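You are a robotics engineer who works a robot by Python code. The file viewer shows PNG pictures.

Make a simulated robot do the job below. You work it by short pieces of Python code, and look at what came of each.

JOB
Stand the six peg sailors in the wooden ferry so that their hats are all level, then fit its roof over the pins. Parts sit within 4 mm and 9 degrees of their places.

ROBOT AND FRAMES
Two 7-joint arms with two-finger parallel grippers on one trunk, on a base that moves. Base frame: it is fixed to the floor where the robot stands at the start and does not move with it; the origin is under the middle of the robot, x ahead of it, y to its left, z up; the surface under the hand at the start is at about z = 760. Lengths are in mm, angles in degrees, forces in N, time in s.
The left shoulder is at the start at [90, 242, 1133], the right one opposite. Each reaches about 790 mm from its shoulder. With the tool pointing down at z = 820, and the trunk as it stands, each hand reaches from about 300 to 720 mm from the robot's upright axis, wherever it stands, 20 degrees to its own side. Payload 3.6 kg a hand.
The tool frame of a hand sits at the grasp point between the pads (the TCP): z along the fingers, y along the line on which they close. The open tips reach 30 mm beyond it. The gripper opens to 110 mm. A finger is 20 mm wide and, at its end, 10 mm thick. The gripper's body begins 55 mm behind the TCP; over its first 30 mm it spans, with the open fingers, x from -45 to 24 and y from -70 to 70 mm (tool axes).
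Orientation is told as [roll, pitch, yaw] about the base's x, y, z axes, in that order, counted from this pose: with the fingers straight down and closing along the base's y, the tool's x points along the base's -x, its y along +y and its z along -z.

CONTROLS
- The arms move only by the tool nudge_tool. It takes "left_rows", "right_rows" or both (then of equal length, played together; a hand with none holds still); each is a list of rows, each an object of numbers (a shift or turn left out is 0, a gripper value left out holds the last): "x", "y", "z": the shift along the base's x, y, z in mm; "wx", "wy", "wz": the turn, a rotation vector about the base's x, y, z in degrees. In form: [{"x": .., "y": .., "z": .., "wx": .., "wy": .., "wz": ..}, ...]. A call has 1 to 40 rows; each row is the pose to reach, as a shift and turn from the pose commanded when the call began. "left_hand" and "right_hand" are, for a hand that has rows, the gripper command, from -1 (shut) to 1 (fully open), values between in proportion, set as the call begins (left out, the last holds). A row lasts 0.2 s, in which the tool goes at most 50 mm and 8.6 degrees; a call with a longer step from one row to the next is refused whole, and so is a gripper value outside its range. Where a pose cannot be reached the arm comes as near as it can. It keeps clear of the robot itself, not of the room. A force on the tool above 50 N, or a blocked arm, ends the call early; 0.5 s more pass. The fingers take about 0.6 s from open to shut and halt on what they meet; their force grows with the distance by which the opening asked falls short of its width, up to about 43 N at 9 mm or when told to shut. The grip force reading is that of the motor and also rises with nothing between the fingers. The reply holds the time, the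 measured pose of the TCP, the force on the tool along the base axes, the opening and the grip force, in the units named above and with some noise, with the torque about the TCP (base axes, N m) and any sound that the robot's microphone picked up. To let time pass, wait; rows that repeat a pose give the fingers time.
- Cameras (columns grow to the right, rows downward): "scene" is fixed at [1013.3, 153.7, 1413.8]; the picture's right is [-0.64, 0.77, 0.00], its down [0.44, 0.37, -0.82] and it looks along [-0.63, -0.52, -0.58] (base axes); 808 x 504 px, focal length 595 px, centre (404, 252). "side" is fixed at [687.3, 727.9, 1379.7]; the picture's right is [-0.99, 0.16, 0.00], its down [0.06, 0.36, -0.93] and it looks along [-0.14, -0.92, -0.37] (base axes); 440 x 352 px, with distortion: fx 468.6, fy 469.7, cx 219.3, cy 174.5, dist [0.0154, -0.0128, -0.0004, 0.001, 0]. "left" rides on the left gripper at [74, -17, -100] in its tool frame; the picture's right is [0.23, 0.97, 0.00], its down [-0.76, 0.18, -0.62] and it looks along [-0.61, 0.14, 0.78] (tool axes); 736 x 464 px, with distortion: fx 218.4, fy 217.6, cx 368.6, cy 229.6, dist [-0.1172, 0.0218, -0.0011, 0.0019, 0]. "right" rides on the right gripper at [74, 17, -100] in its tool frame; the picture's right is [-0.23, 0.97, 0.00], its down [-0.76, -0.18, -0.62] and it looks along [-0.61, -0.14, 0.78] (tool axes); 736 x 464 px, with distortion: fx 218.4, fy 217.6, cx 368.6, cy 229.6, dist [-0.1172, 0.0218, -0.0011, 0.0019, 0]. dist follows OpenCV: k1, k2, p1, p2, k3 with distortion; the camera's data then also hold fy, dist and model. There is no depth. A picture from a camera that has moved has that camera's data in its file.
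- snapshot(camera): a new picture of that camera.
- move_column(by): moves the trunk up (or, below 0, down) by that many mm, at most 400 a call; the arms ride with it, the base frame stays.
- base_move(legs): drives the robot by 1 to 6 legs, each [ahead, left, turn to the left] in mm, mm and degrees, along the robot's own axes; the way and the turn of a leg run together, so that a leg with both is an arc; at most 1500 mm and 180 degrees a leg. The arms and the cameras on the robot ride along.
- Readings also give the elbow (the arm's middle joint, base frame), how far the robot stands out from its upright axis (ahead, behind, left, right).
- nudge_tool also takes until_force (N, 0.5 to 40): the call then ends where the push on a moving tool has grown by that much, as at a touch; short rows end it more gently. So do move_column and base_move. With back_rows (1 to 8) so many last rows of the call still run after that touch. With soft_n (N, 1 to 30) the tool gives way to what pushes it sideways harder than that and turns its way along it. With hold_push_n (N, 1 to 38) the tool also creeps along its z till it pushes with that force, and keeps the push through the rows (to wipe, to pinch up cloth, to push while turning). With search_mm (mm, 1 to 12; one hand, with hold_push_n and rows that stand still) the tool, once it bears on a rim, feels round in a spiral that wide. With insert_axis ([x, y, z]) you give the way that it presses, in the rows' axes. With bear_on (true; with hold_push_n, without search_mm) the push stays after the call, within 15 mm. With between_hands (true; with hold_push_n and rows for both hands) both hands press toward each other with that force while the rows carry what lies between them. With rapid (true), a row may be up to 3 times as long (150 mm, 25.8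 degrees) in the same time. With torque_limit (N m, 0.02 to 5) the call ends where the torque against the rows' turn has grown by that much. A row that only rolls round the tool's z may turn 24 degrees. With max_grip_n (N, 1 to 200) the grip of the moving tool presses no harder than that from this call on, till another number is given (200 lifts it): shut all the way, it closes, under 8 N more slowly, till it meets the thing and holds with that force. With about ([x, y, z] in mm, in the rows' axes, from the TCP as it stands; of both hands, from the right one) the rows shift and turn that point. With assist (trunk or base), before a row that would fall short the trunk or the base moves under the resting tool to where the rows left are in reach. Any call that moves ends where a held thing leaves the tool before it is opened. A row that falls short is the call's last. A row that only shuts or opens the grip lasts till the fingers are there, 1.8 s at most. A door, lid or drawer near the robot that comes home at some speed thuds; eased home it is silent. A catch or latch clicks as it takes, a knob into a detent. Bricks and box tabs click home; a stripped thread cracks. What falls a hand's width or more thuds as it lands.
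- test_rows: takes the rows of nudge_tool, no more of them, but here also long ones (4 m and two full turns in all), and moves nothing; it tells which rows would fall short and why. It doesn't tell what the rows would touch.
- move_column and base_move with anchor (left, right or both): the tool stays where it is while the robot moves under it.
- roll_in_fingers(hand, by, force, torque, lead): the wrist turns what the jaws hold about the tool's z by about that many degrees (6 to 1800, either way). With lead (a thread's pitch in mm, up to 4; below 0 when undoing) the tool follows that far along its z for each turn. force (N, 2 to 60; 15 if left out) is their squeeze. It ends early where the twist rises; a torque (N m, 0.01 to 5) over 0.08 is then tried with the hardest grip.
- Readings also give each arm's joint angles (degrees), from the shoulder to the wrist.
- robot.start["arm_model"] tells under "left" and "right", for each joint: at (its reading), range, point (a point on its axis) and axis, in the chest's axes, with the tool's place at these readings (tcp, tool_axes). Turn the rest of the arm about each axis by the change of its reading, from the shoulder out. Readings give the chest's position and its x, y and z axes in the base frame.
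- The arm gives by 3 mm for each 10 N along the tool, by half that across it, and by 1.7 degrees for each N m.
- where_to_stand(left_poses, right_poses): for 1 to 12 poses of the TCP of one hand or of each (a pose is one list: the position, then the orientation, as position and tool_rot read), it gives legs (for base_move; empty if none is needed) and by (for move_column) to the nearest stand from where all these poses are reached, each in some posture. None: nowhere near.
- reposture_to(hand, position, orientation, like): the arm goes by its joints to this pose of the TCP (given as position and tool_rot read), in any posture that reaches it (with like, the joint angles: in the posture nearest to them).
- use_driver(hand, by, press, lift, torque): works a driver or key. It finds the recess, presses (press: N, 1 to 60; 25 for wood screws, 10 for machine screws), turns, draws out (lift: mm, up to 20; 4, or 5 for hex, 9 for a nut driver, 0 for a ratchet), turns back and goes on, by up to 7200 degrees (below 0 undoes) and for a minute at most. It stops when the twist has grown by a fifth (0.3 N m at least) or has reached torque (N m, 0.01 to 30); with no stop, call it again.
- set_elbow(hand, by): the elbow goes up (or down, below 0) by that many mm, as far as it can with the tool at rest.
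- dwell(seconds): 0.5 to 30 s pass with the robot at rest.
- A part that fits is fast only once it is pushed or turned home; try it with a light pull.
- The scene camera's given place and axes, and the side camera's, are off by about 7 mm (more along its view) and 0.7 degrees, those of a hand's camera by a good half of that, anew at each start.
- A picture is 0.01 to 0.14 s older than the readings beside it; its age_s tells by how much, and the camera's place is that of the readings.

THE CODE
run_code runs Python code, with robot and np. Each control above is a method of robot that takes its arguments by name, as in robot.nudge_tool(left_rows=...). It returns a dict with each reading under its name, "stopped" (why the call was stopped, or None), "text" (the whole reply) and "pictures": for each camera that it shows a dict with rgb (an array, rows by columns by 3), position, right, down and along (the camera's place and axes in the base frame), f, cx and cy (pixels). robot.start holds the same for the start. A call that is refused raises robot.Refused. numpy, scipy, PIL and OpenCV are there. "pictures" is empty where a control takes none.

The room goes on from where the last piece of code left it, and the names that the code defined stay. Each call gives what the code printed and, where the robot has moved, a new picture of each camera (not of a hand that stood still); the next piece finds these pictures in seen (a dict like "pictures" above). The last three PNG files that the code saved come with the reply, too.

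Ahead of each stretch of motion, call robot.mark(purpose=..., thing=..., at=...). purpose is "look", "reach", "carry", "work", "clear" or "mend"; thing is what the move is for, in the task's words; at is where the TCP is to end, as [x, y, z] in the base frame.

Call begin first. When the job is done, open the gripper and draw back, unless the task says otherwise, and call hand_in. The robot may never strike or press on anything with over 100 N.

Request:
begin()

```text
The code runs in /workdir/runs/start0.
time_s: 0.0
left_position: [347.6, -31.0, 1122.1]
left_tool_rot: [0.0, 0.0, 0.0]
left_ft_force: [-1.3, -0.5, -0.1]
left_moment: [0.0, 0.02, -0.01]
left_finger_gap: 110.1
left_grip_force: 0.1
left_joint angles: [142.6, 8.0, -96.3, 104.2, 159.8, -97.6, 120.4]
left_elbow: [328.8, 259.2, 1334.7]
right_position: [317.0, -474.1, 1137.5]
right_tool_rot: [0.0, 0.0, 0.0]
right_ft_force: [0.5, -0.4, 0.3]
right_moment: [0.03, 0.01, -0.01]
right_finger_gap: 110.1
right_grip_force: 0.1
right_joint angles: [33.3, 139.7, -22.1, 113.7, 163.9, -95.7, 28.8]
right_elbow: [29.1, -449.6, 1357.8]
trunk travel left (down, up): [-250.0, 513.0]
robot x, y, heading: [-0.7, 2.2, 0.2]
stands out: [412.0, 270.0, 312.0, 544.0]
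chest position: [71.3, -0.9, 1136.3]
chest axes: [[0.9805, 0.0, -0.1967], [0.0, 1.0, 0.0002], [0.1967, -0.0002, 0.9805]]
at 0 s; pictures: scene, right, left, side
```

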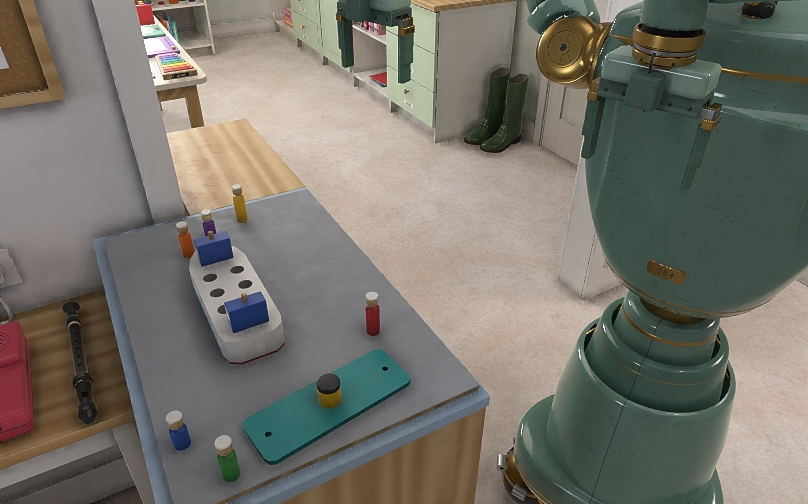

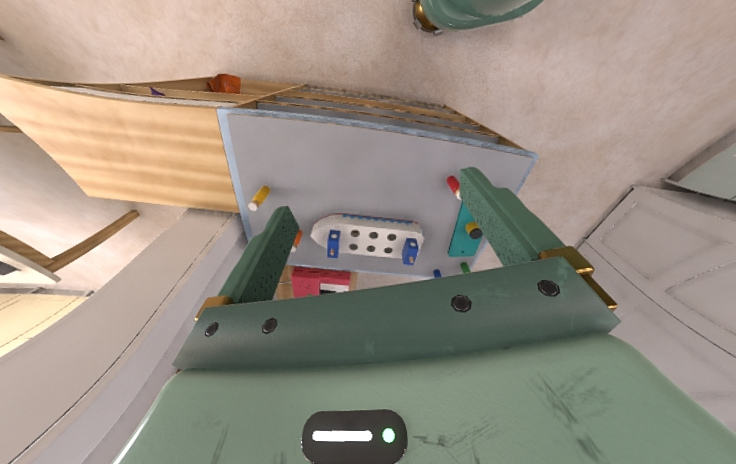

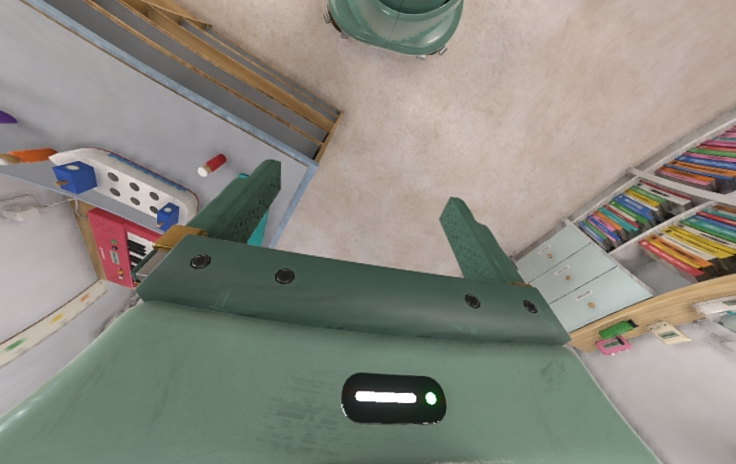

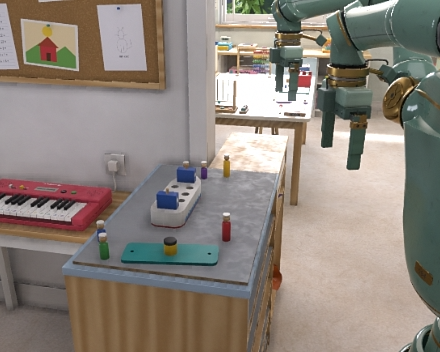

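```python
import cv2, json
from PIL import Image
S=robot.start
print(S.keys())
for k,p in S['pictures'].items():
    print(k,{a:(b if a!='rgb' else b.shape) for a,b in p.items()})
print(S['arm_model'])
def crop(p,box,sc,name):
    im=Image.fromarray(np.asarray(p['rgb']).astype(np.uint8)).crop(box)
    im=im.resize((int(im.width*sc),int(im.height*sc)),Image.BICUBIC); im.save(name)
P0=S['pictures']
crop(P0['scene'],(140,170,430,504),4,'a.png')
crop(P0['side'],(70,140,270,290),6,'b.png')
crop(P0['right'],(220,150,520,300),5,'c.png')
```

```text
dict_keys(['stopped', 'text', 'time_s', 'left_position', 'left_tool_rot', 'left_ft_force', 'left_moment', 'left_finger_gap', 'left_grip_force', 'left_joint angles', 'left_elbow', 'right_position', 'right_tool_rot', 'right_ft_force', 'right_moment', 'right_finger_gap', 'right_grip_force', 'right_joint angles', 'right_elbow', 'trunk travel left (down, up)', 'robot x, y, heading', 'stands out', 'chest position', 'chest axes', 'pictures', 'arm_model'])
scene {'position': array([1013.3,  153.7, 1413.8]), 'right': array([-0.6404,  0.768 ,  0.    ]), 'down': array([ 0.4425,  0.369 , -0.8173]), 'along': array([-0.6277, -0.5234, -0.5762]), 'f': 594.8, 'cx': 404.0, 'cy': 252.0, 'age_s': 0.092, 'rgb': (504, 808, 3)}
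right {'position': array([ 243.2, -456.1, 1235.9]), 'right': array([ 2.293e-01,  9.734e-01, -6.000e-04]), 'down': array([ 0.7603, -0.1788,  0.6245]), 'along': array([ 0.6078, -0.1436, -0.781 ]), 'f': 218.4, 'cx': 368.6, 'cy': 229.6, 'fy': 217.6, 'dist': array([-0.1172,  0.0218, -0.0011,  0.0019,  0.    ]), 'model': 'radial', 'age_s': 0.095, 'rgb': (464, 736, 3)}
left {'position': array([ 275.1,  -48.1, 1222.2]), 'right': array([-0.2284,  0.9736,  0.0022]), 'down': array([0.7623, 0.1775, 0.6224]), 'along': array([ 0.6055,  0.1438, -0.7827]), 'f': 218.4, 'cx': 368.6, 'cy': 229.6, 'fy': 217.6, 'dist': array([-0.1172,  0.0218, -0.0011,  0.0019,  0.    ]), 'model': 'radial', 'age_s': 0.088, 'rgb': (464, 736, 3)}
side {'position': array([ 687.3,  727.9, 1379.7]), 'right': array([-0.9878,  0.1558,  0.    ]), 'down': array([ 0.0573,  0.3629, -0.9301]), 'along': array([-0.1449, -0.9187, -0.3674]), 'f': 468.6, 'cx': 219.3, 'cy': 174.5, 'fy': 469.7, 'dist': array([ 0.0154, -0.0128, -0.0004,  0.001 ,  0.    ]), 'model': 'radial', 'age_s': 0.109, 'rgb': (352, 440, 3)}
{'left': {'at': [142.61, 8.03, -96.29, 104.15, 159.77, -97.63, 120.41], 'range': [[-66.0, 170.0], [-23.0, 147.0], [-147.0, 147.0], [2.0, 144.0], [-164.0, 164.0], [-164.0, 164.0], [-172.0, 172.0]], 'point': [[19.5, 173.9, 0.2], [19.5, 241.9, 0.1], [75.7, 255.0, 73.8], [211.9, 256.8, 247.0], [231.9, 162.7, 255.7], [235.7, -30.9, 226.4], [246.5, -30.9, 172.5]], 'axis': [[0.0, -1.0, 0.0002], [-0.7948, 0.0002, 0.6068], [-0.6009, -0.1398, -0.787], [0.7807, 0.1084, -0.6154], [-0.0192, 0.9885, 0.1498], [-0.831, 0.4378, 0.3432], [-0.197, 0.0, 0.9804]], 'slides': [False, False, False, False, False, False, False], 'tcp': [273.1, -30.9, 40.1], 'tool_axes': [[-0.9804, -0.0006, -0.197], [-0.0006, 1.0, -0.0001], [0.197, 0.0, -0.9804]]},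 'right': {'at': [33.26, 139.69, -22.14, 113.69, 163.86, -95.75, 28.81], 'range': [[-66.0, 170.0], [-23.0, 147.0], [-147.0, 147.0], [2.0, 144.0], [-164.0, 164.0], [-164.0, 164.0], [-172.0, 172.0]], 'point': [[19.5, -173.5, 0.2], [19.4, -241.5, 0.2], [-19.7, -302.0, 59.9], [-84.6, -451.7, 208.0], [7.0, -472.6, 230.7], [202.7, -473.3, 235.2], [213.6, -473.3, 181.3]], 'axis': [[0.0, -1.0, 0.0002], [-0.8359, -0.0001, -0.5488], [-0.4185, -0.6468, 0.6375], [-0.0138, 0.7064, 0.7077], [0.9997, -0.0033, 0.0227], [0.5071, -0.7596, -0.4073], [0.1974, -0.001, -0.9803]], 'slides': [False, False, False, False, False, False, False], 'tcp': [240.3, -473.5, 48.9], 'tool_axes': [[-0.9803, 0.0007, -0.1974], [0.0009, 1.0, -0.0009], [0.1974, -0.001, -0.9803]]}}
at 0 s; pictures: a.png, b.png, c.png
```

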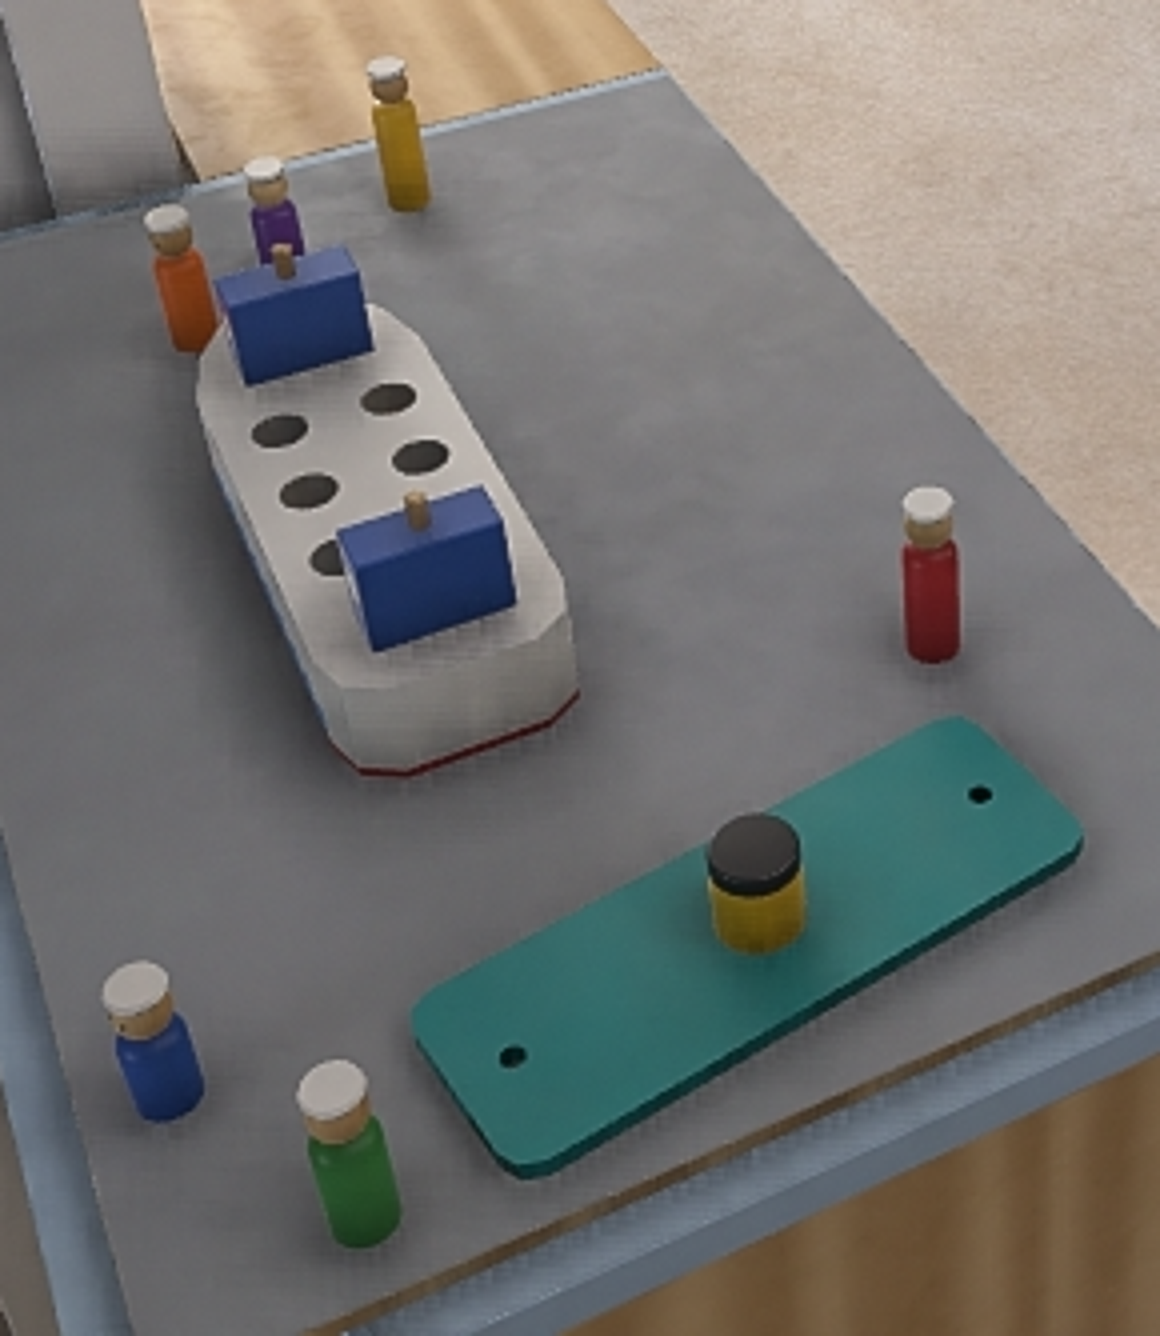

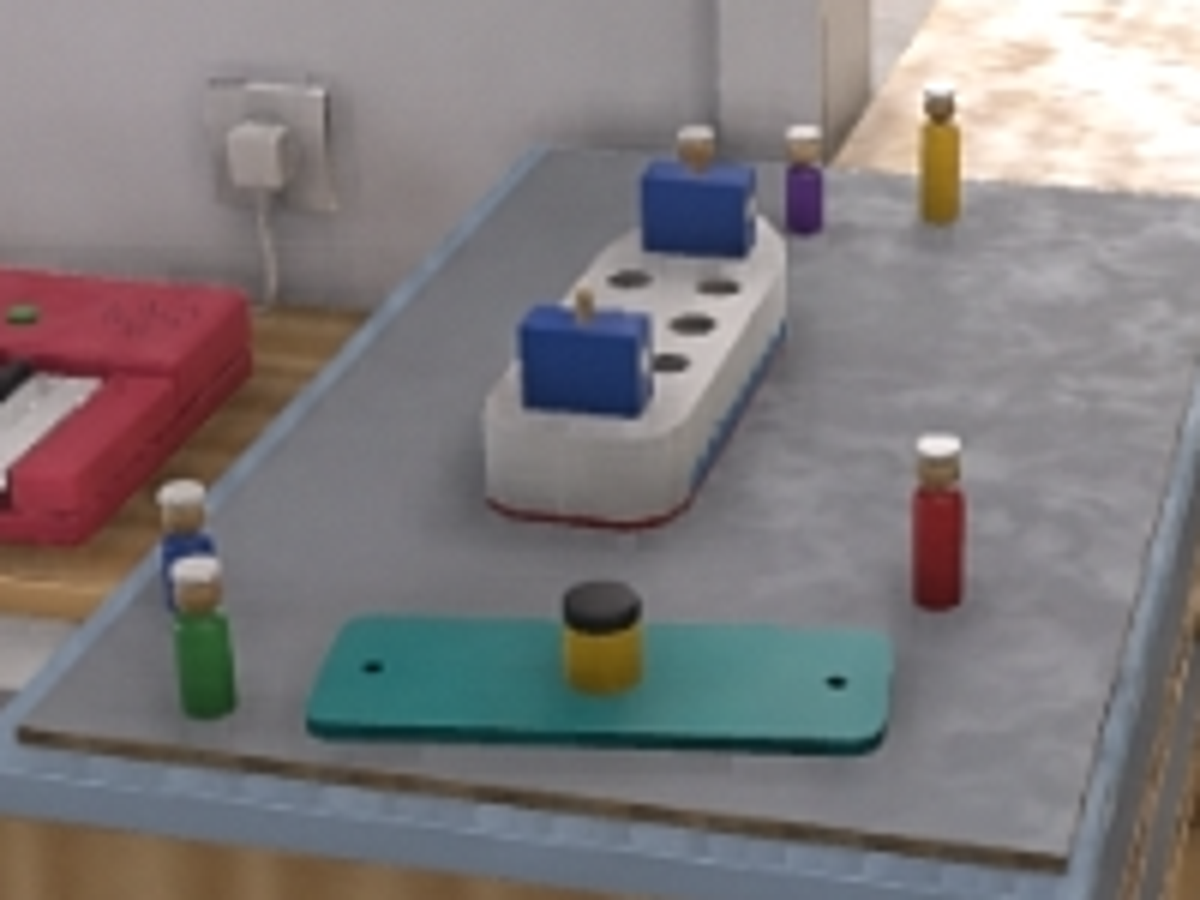

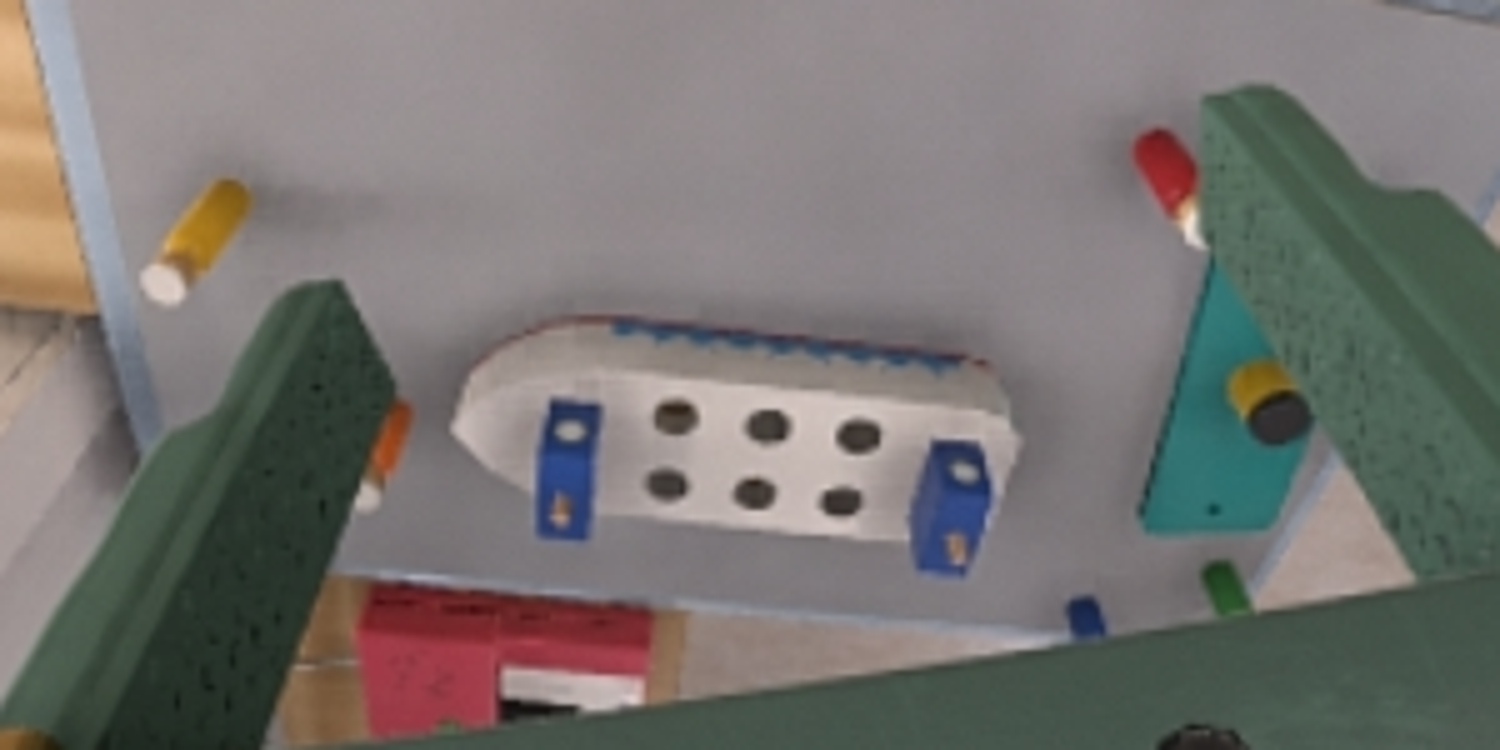

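```python
def avg(cam,n=8):
    ps=[]
    for i in range(n):
        r=robot.snapshot(camera=cam)
        ps.append(r['pictures'][cam])
    p=dict(ps[-1]); p['rgb']=np.mean([np.asarray(q['rgb'],float) for q in ps],0)
    for k in ['position','right','down','along']:
        p[k]=np.mean([q[k] for q in ps],0)
    return p
A={c:avg(c) for c in ['scene','side','right','left']}
def K(p): return np.array([[p['f'],0,p['cx']],[0,p.get('fy',p['f']),p['cy']],[0,0,1.]])
def D(p): return np.array(p.get('dist',np.zeros(5)),float)
def Rm(p): return np.array([p['right'],p['down'],p['along']],float)
def ray(p,uv):
    x=cv2.undistortPointsIter(np.array([[uv]],float),K(p),D(p),None,None,(3,100,1e-10))[0,0]
    d=Rm(p).T@np.array([x[0],x[1],1.]); return d/np.linalg.norm(d)
def proj(p,X):
    X=np.atleast_2d(np.array(X,float)); c=(X-p['position'])@Rm(p).T
    return cv2.projectPoints(c,np.zeros(3),np.zeros(3),K(p),D(p))[0][:,0,:]
def onz(p,uv,z):
    d=ray(p,uv); return p['position']+d*(z-p['position'][2])/d[2]
def tri(obs):
    M=np.zeros((3,3));b=np.zeros(3)
    for p,uv in obs:
        d=ray(p,uv);Q=np.eye(3)-np.outer(d,d);M+=Q;b+=Q@p['position']
    X=np.linalg.solve(M,b)
    return X,[np.round(proj(p,X)[0]-uv,1) for p,uv in obs]
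from PIL import ImageDraw
def cropg(p,box,sc,name,step=10,pts=None,gain=1,gamma=1):
    a=np.clip((np.asarray(p['rgb'],float)/255*gain),0,1)**gamma*255
    im=Image.fromarray(a.astype(np.uint8)).crop(box)
    im=im.resize((int(im.width*sc),int(im.height*sc)),Image.BICUBIC)
    d=ImageDraw.Draw(im)
    if step:
        for u in range((box[0]//step+1)*step,box[2],step):
            x=(u-box[0]+.5)*sc; d.line([(x,0),(x,8)],fill='red'); d.text((x+2,8),str(u),fill='red')
        for v in range((box[1]//step+1)*step,box[3],step):
            y=(v-box[1]+.5)*sc; d.line([(0,y),(8,y)],fill='red'); d.text((10,y-4),str(v),fill='red')
    if pts is not None:
        for u,v in pts:
            x=(u-box[0]+.5)*sc;y=(v-box[1]+.5)*sc; d.ellipse([x-1,y-1,x+1,y+1],fill='lime')
    im.save(name)
cropg(A['scene'],(165,175,305,375),7,'a.png')
cropg(A['right'],(300,200,440,280),10,'b.png')
cropg(A['left'],(0,100,280,260),5,'c.png')
print(robot.snapshot(camera='scene')['text'])
```

```text
taken
at 0 s; pictures: a.png, b.png, c.png
```

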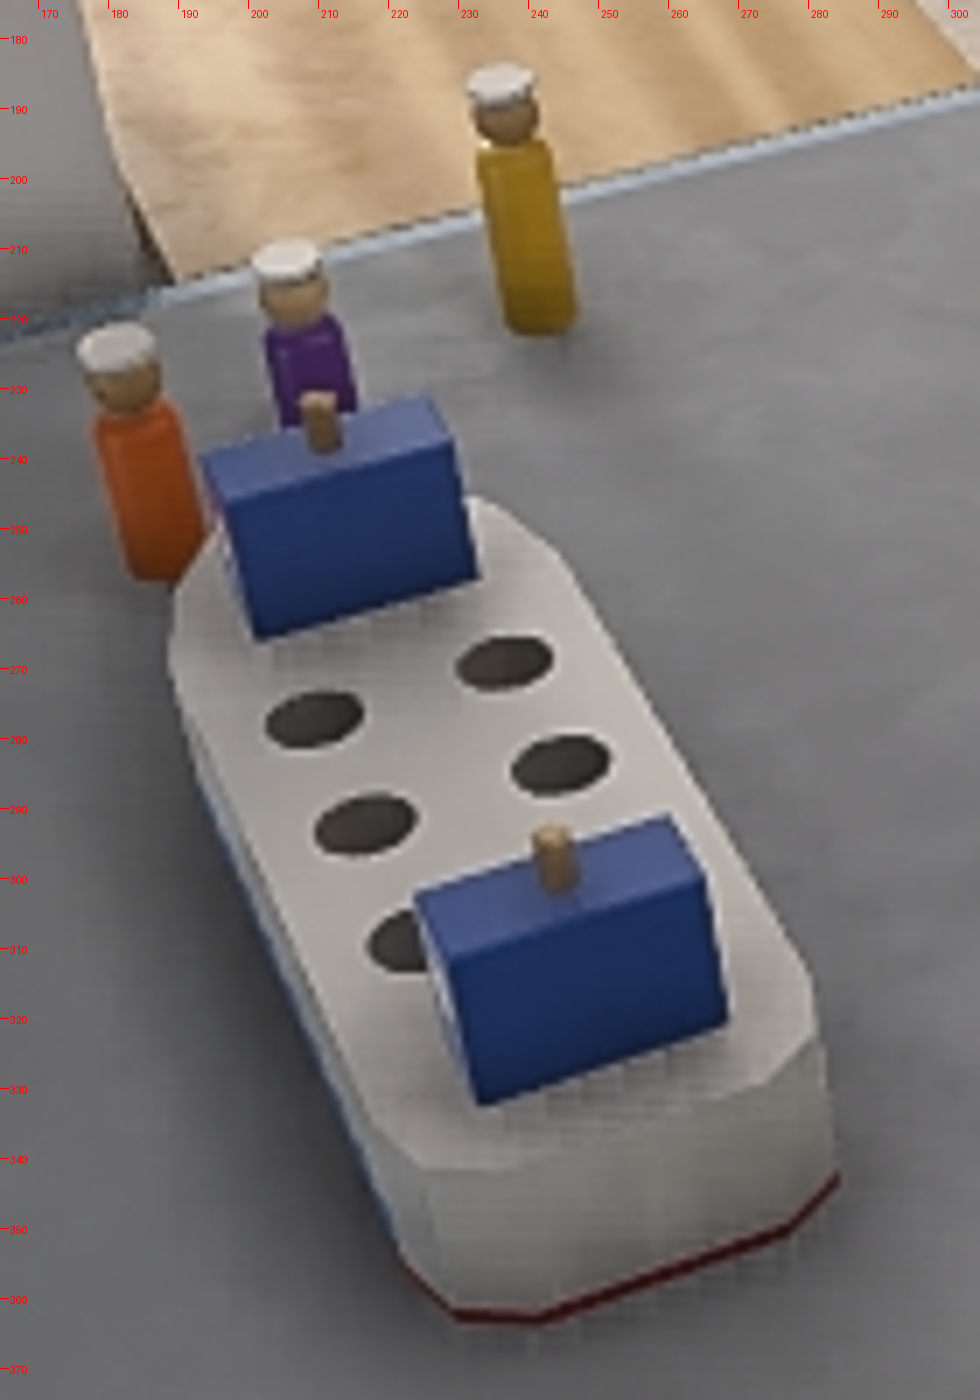

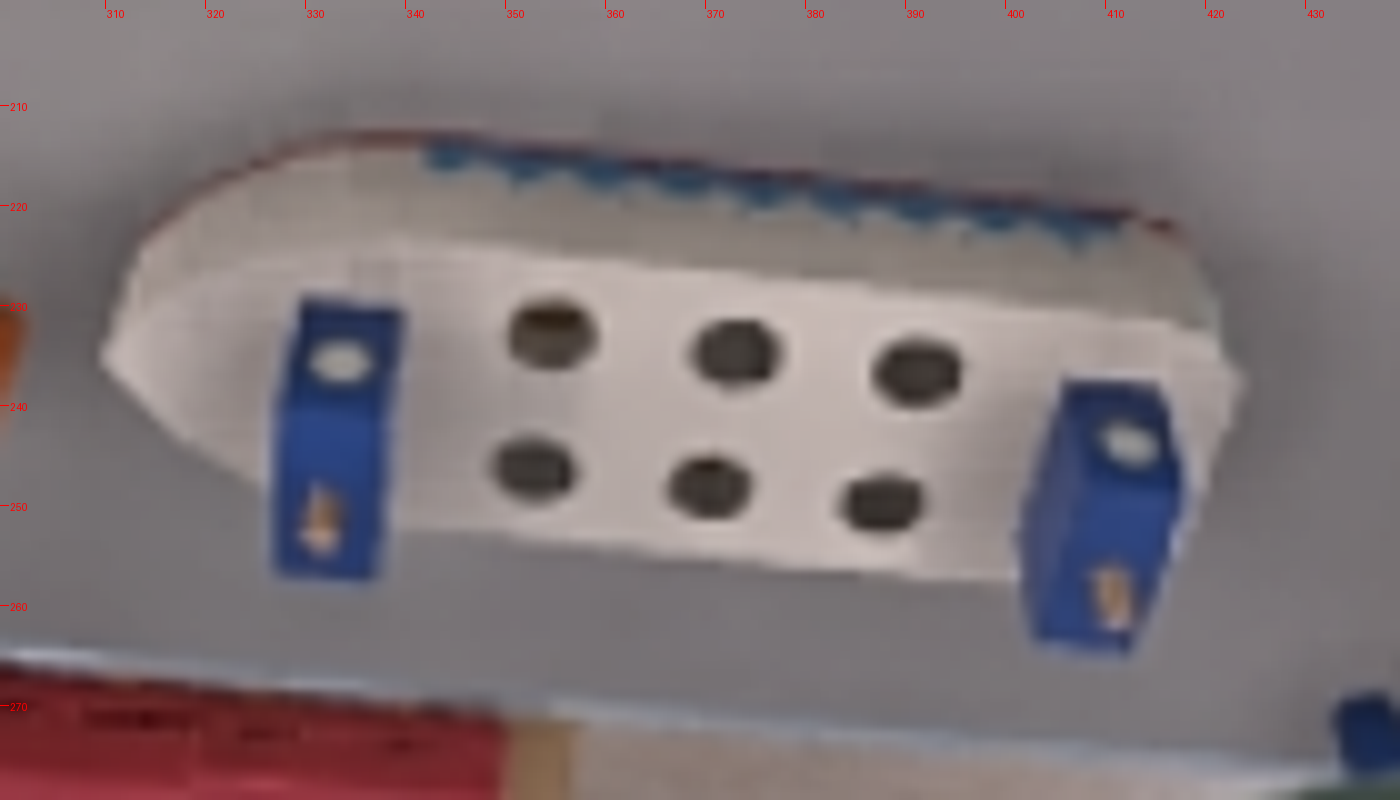

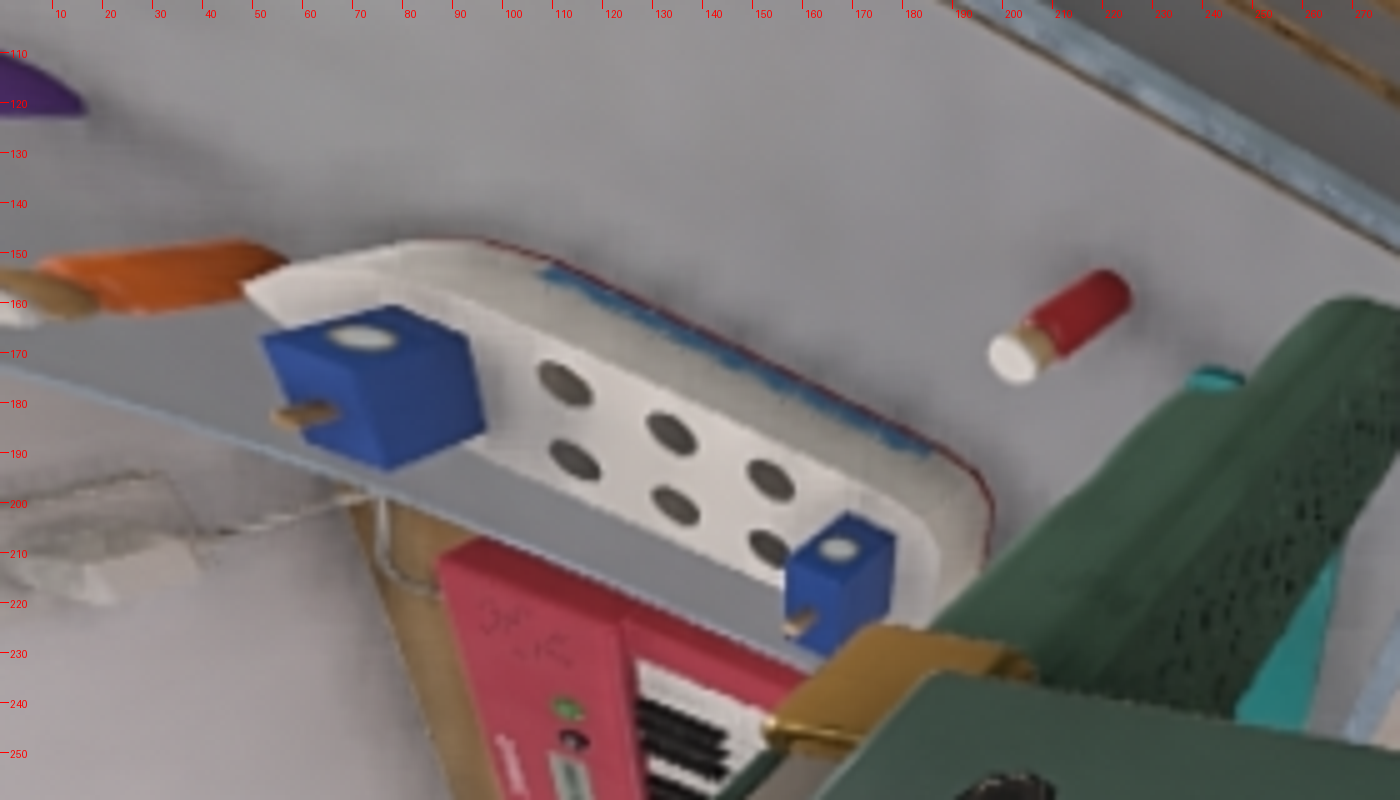

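```python
cropg(A['scene'],(155,280,420,495),5,'a.png')
cropg(A['side'],(85,145,245,275),8,'b.png')
cropg(A['right'],(235,160,495,290),6,'c.png')
```

```text
at 0 s; pictures: a.png, b.png, c.png
```

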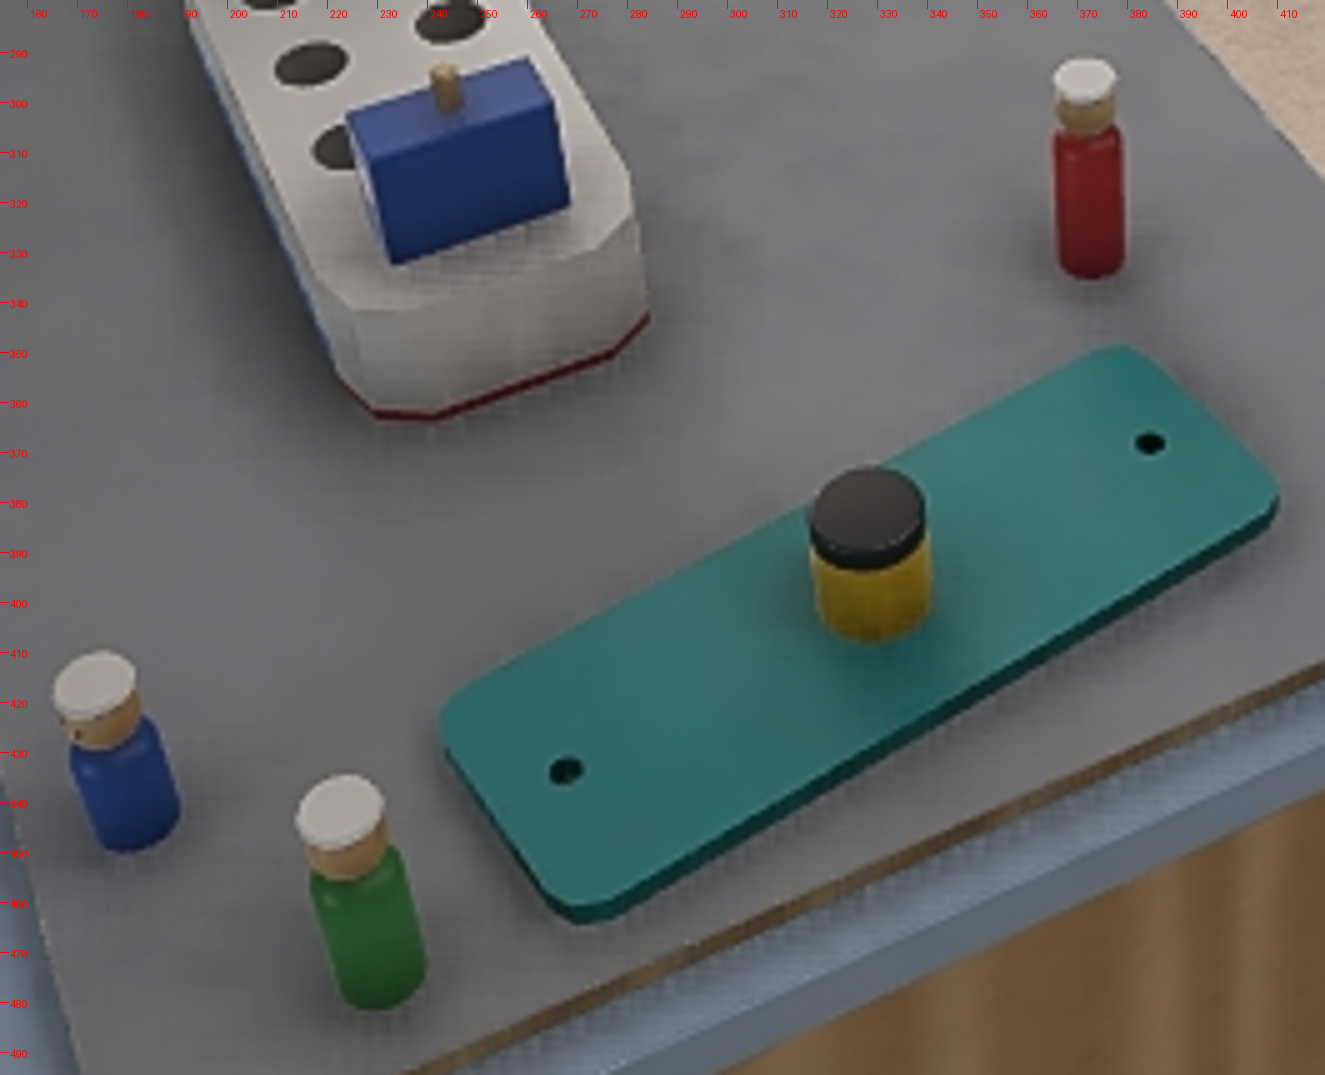

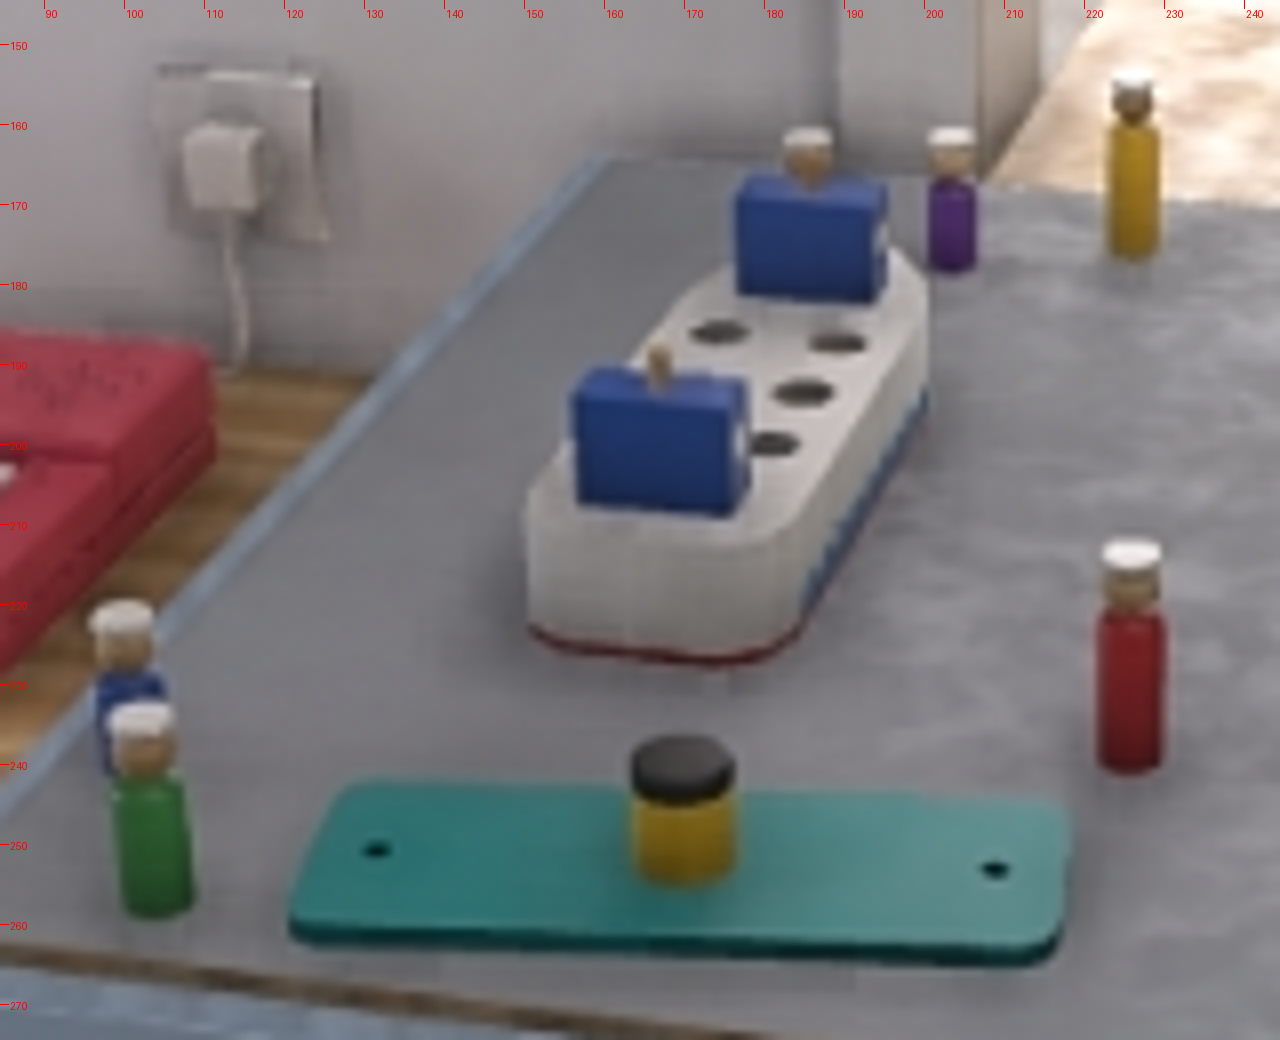

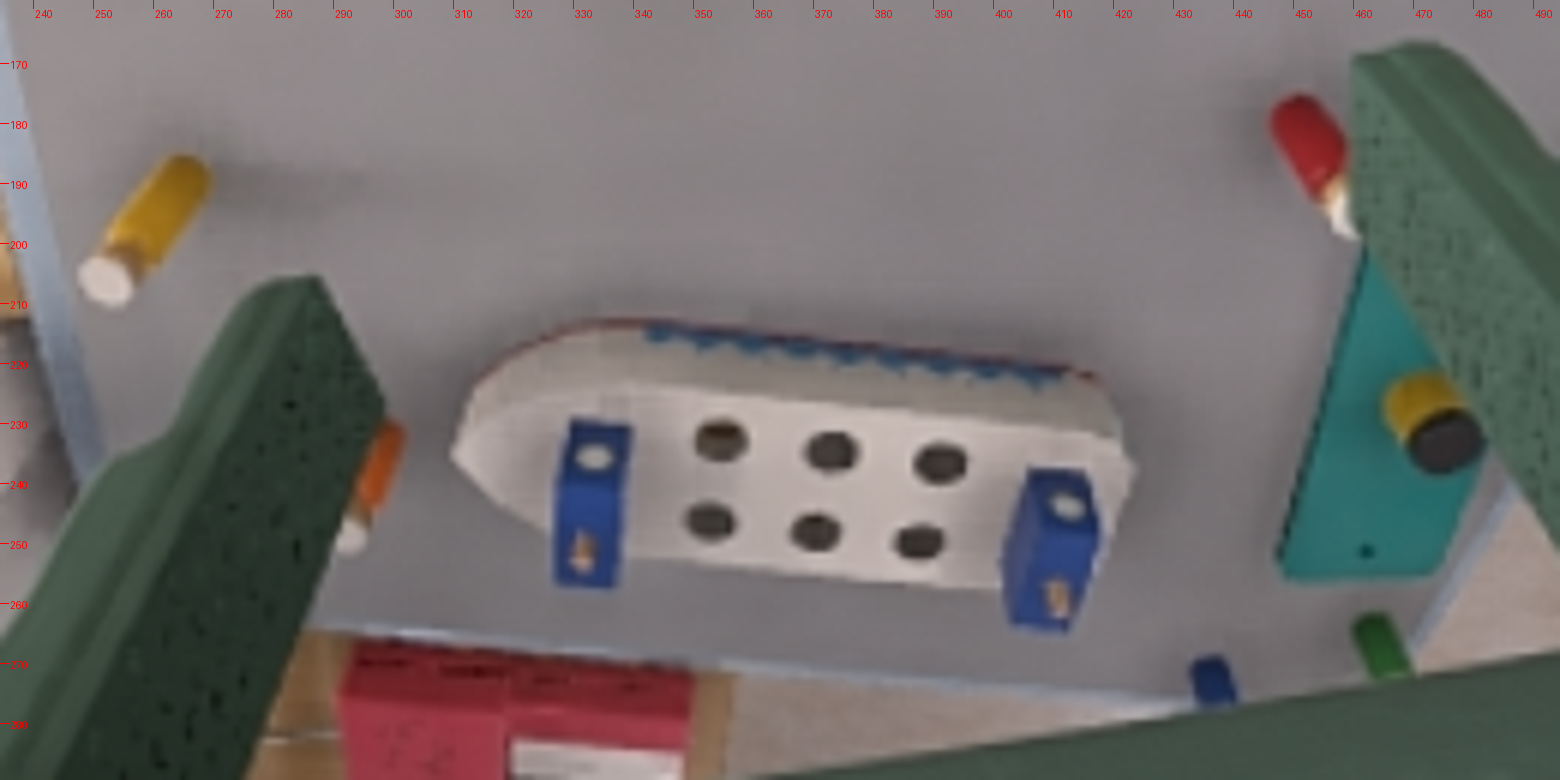

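```python
from scipy.optimize import least_squares
from scipy.spatial.transform import Rotation as Ro
def cv(box,sc,d): return {k:np.array([box[0]+v[0]/sc-.5,box[1]+v[1]/sc-.5]) for k,v in d.items()}
O={}
O['scene']={**cv((165,175),7,dict(N1=(505,662),N2=(560,765),F1=(314,719),F2=(365,824),pinB=(317,399),pinS=(551,832),yellow=(501,77),purple=(286,254),orange=(117,340),
   bFs=(226,500),bNs=(452,440),bNb=(428,396),bFb=(203,455),sFb=(415,893),sNb=(668,815),sNs=(705,875),sFs=(451,958))),
   **cv((155,280),5,dict(red=(1085,77),blue=(95,682),green=(340,807),funnel=(867,508),rhN=(1150,443),rhF=(566,770)))}
O['side']=cv((85,145),8,dict(N1=(837,343),F1=(719,332),N2=(803,392),N3=(769,444),pinS=(659,346),orange=(807,136),purple=(951,135),yellow=(1132,79),red=(1131,551),blue=(123,614),green=(141,715),funnel=(683,757),rhF=(376,850),rhN=(994,869)))
O['right']={**cv((300,200),10,dict(N1=(552,334),N2=(736,353),N3=(918,373),F1=(535,470),F2=(710,487),F3=(882,503),pinB=(318,538),pinS=(1117,615),bFb=(273,578),bFs=(380,582),sFb=(1032,643),sFs=(1134,657))),
   **cv((235,160),6,dict(yellow=(105,282),funnel=(1446,444),rhF=(1367,551)))}
O['left']=cv((0,100),5,dict(N1=(566,384),N2=(672,433),N3=(771,480),F1=(575,460),F2=(675,505),red=(1011,358),pinB=(281,418),pinS=(791,629),bNb=(262,340),bFs=(386,470)))
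def corr(p,e):
    q=dict(p); R=Rm(p); Rn=Ro.from_rotvec(np.radians(e[3:6])).as_matrix()@R
    q['position']=np.array(p['position'])+R.T@e[:3]; q['right'],q['down'],q['along']=Rn; return q
views=[(c,A[c],O[c],0.4) for c in O]
CAMS=['scene','side','right','left']
def bundle(views,extra=None,verbose=True):
    names=sorted({n for v in views for n in v[2] if sum(n in w[2] for w in views)>=2})
    X0=np.array([tri([(v[1],v[2][n]) for v in views if n in v[2]])[0] for n in names])
    sg={'scene':[4,4,7,.45,.45,.45],'side':[4,4,7,.45,.45,.45],'right':[2.5,2.5,3.5,.3,.3,.3],'left':[2.5,2.5,3.5,.3,.3,.3]}
    nv=len(views)
    def un(x):
        E={c:x[6*i:6*i+6] for i,c in enumerate(CAMS)}
        V=x[24:24+6*nv].reshape(-1,6)
        return E,V,dict(zip(names,x[24+6*nv:].reshape(-1,3)))
    def f(x):
        E,V,X=un(x); r=[E[c]/sg[c] for c in CAMS]
        for i,(c,p,o,s) in enumerate(views):
            r.append(V[i]/(np.array([.3,.3,.3,.06,.06,.06]) if c in('left','right') else 1e-2))
            q=corr(p,E[c]+V[i]); ns=[n for n in o if n in X]
            r.append(((proj(q,[X[n] for n in ns])-np.array([o[n] for n in ns]))/s).ravel())
        if extra: r.append(np.array(extra(X)))
        return np.concatenate(r)
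    s=least_squares(f,np.r_[np.zeros(24+6*nv),X0.ravel()],loss='soft_l1',f_scale=2,x_scale='jac')
    E,V,X=un(s.x)
    if verbose:
        for c in CAMS: print(c,np.round(E[c],2))
        for n in names: print(n,np.round(X[n],1),[ (i,np.round(proj(corr(v[1],E[v[0]]+V[i]),X[n])[0]-v[2][n],1).tolist()) for i,v in enumerate(views) if n in v[2]])
    return E,X
E,X=bundle(views)
print(np.linalg.norm(X['rhN']-X['rhF']),np.linalg.norm(X['pinB']-X['pinS']))
```

```text
scene [ 4.34 -2.1  -6.29 -0.44 -0.47 -0.06]
side [ 0.58  0.19  1.38  0.06 -0.31 -0.03]
right [-0.72  0.22  3.66 -0.02  0.16  0.01]
left [-0.18  0.17 -0.29  0.04 -0.   -0.05]
F1 [ 609.7 -586.5  822.4] [(0, [-0.0, -0.1]), (1, [0.0, 0.2]), (2, [-0.0, 0.1]), (3, [0.1, -0.0])]
F2 [ 626.1 -544.2  822.2] [(0, [0.0, -0.1]), (2, [-0.1, 0.1]), (3, [0.1, -0.0])]
N1 [ 566.9 -569.7  822.4] [(0, [0.1, 0.1]), (1, [-0.1, 0.1]), (2, [0.1, 0.1]), (3, [-0.1, -0.1])]
N2 [ 583.6 -527.7  821.9] [(0, [0.1, -0.0]), (1, [-0.1, 0.0]), (2, [-0.1, 0.1]), (3, [0.0, -0.0])]
N3 [ 599.8 -484.9  822.1] [(1, [-0.1, -0.1]), (2, [0.0, -0.0]), (3, [0.0, -0.1])]
bFb [ 591.7 -644.2  863.9] [(0, [-0.3, -0.2]), (2, [0.3, -0.5])]
bFs [ 600.1 -621.1  864.4] [(0, [0.2, 0.2]), (2, [-0.3, 0.2]), (3, [-0.0, 0.2])]
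bNb [ 541.9 -622.3  865.3] [(0, [-0.1, -0.3]), (3, [0.2, -0.1])]
blue [ 814.3 -372.   829.4] [(0, [0.0, -0.0]), (1, [-0.1, 0.1])]
funnel [ 643.6 -274.6  816.9] [(0, [0.0, -0.0]), (1, [-0.0, 0.0]), (2, [-0.1, 0.1])]
green [ 802.  -287.   838.6] [(0, [-0.0, 0.0]), (1, [0.1, -0.1])]
orange [ 562.  -730.1  847.5] [(0, [-0.0, 0.0]), (1, [0.0, -0.0])]
pinB [ 570.4 -623.7  877.1] [(0, [0.0, 0.1]), (2, [0.1, -0.1]), (3, [-0.1, 0.1])]
pinS [ 638.6 -447.9  876.9] [(0, [0.1, -0.1]), (1, [-0.1, 0.3]), (2, [0.0, 0.0]), (3, [-0.1, 0.1])]
purple [ 499.7 -748.4  837.8] [(0, [-0.0, 0.0]), (1, [0.0, -0.0])]
red [ 497.1 -326.1  848.9] [(0, [-0.0, -0.1]), (1, [0.1, 0.1]), (3, [-0.0, 0.1])]
rhF [ 737.2 -293.8  783.1] [(0, [0.0, 0.1]), (1, [0.0, -0.3]), (2, [-0.1, -0.1])]
rhN [ 551.6 -253.9  782.1] [(0, [-0.0, 0.1]), (1, [0.1, -0.1])]
sFb [ 659.7 -469.4  862.5] [(0, [0.0, 0.0]), (2, [-0.0, 0.0])]
sFs [ 668.8 -444.8  864.1] [(0, [-0.0, -0.0]), (2, [0.1, -0.1])]
yellow [ 420.7 -753.1  857.3] [(0, [-0.0, 0.2]), (1, [0.2, -0.2]), (2, [-0.0, 0.1])]
189.9040570063262 188.62456643123895
at 0 s; pictures: none, as the robot has not moved
```

```python
C={c:corr(A[c],E[c]) for c in CAMS}
cropg(A['scene'],(0,0,808,504),2,'a.png',step=50)
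cropg(A['right'],(0,0,736,464),2,'b.png',step=50)
cropg(A['side'],(0,0,440,352),3,'c.png',step=20)
for n,uv in dict(nl=(488,393),nr=(307,188),fr=(94,240),matnl=(479,385),p1=(155,223),p2=(185,215)).items(): print(n,onz(C['scene'],uv,770).round())
for n,uv in dict(nl=(537,155),nr=(218,108),w1=(0,75),w2=(88,197),w3=(238,212)).items(): print(n,onz(C['right'],uv,770).round())
```

```text
nl [ 485. -116.  770.]
nr [ 233. -763.  770.]
fr [ 646. -927.  770.]
matnl [ 481. -134.  770.]
p1 [ 535. -892.  770.]
p2 [ 477. -872.  770.]
nl [ 482. -123.  770.]
nr [ 230. -767.  770.]
w1 [   87. -1135.   770.]
w2 [  307. -1299.   770.]
w3 [ 467. -870.  770.]
at 0 s; pictures: a.png, b.png, c.png
```

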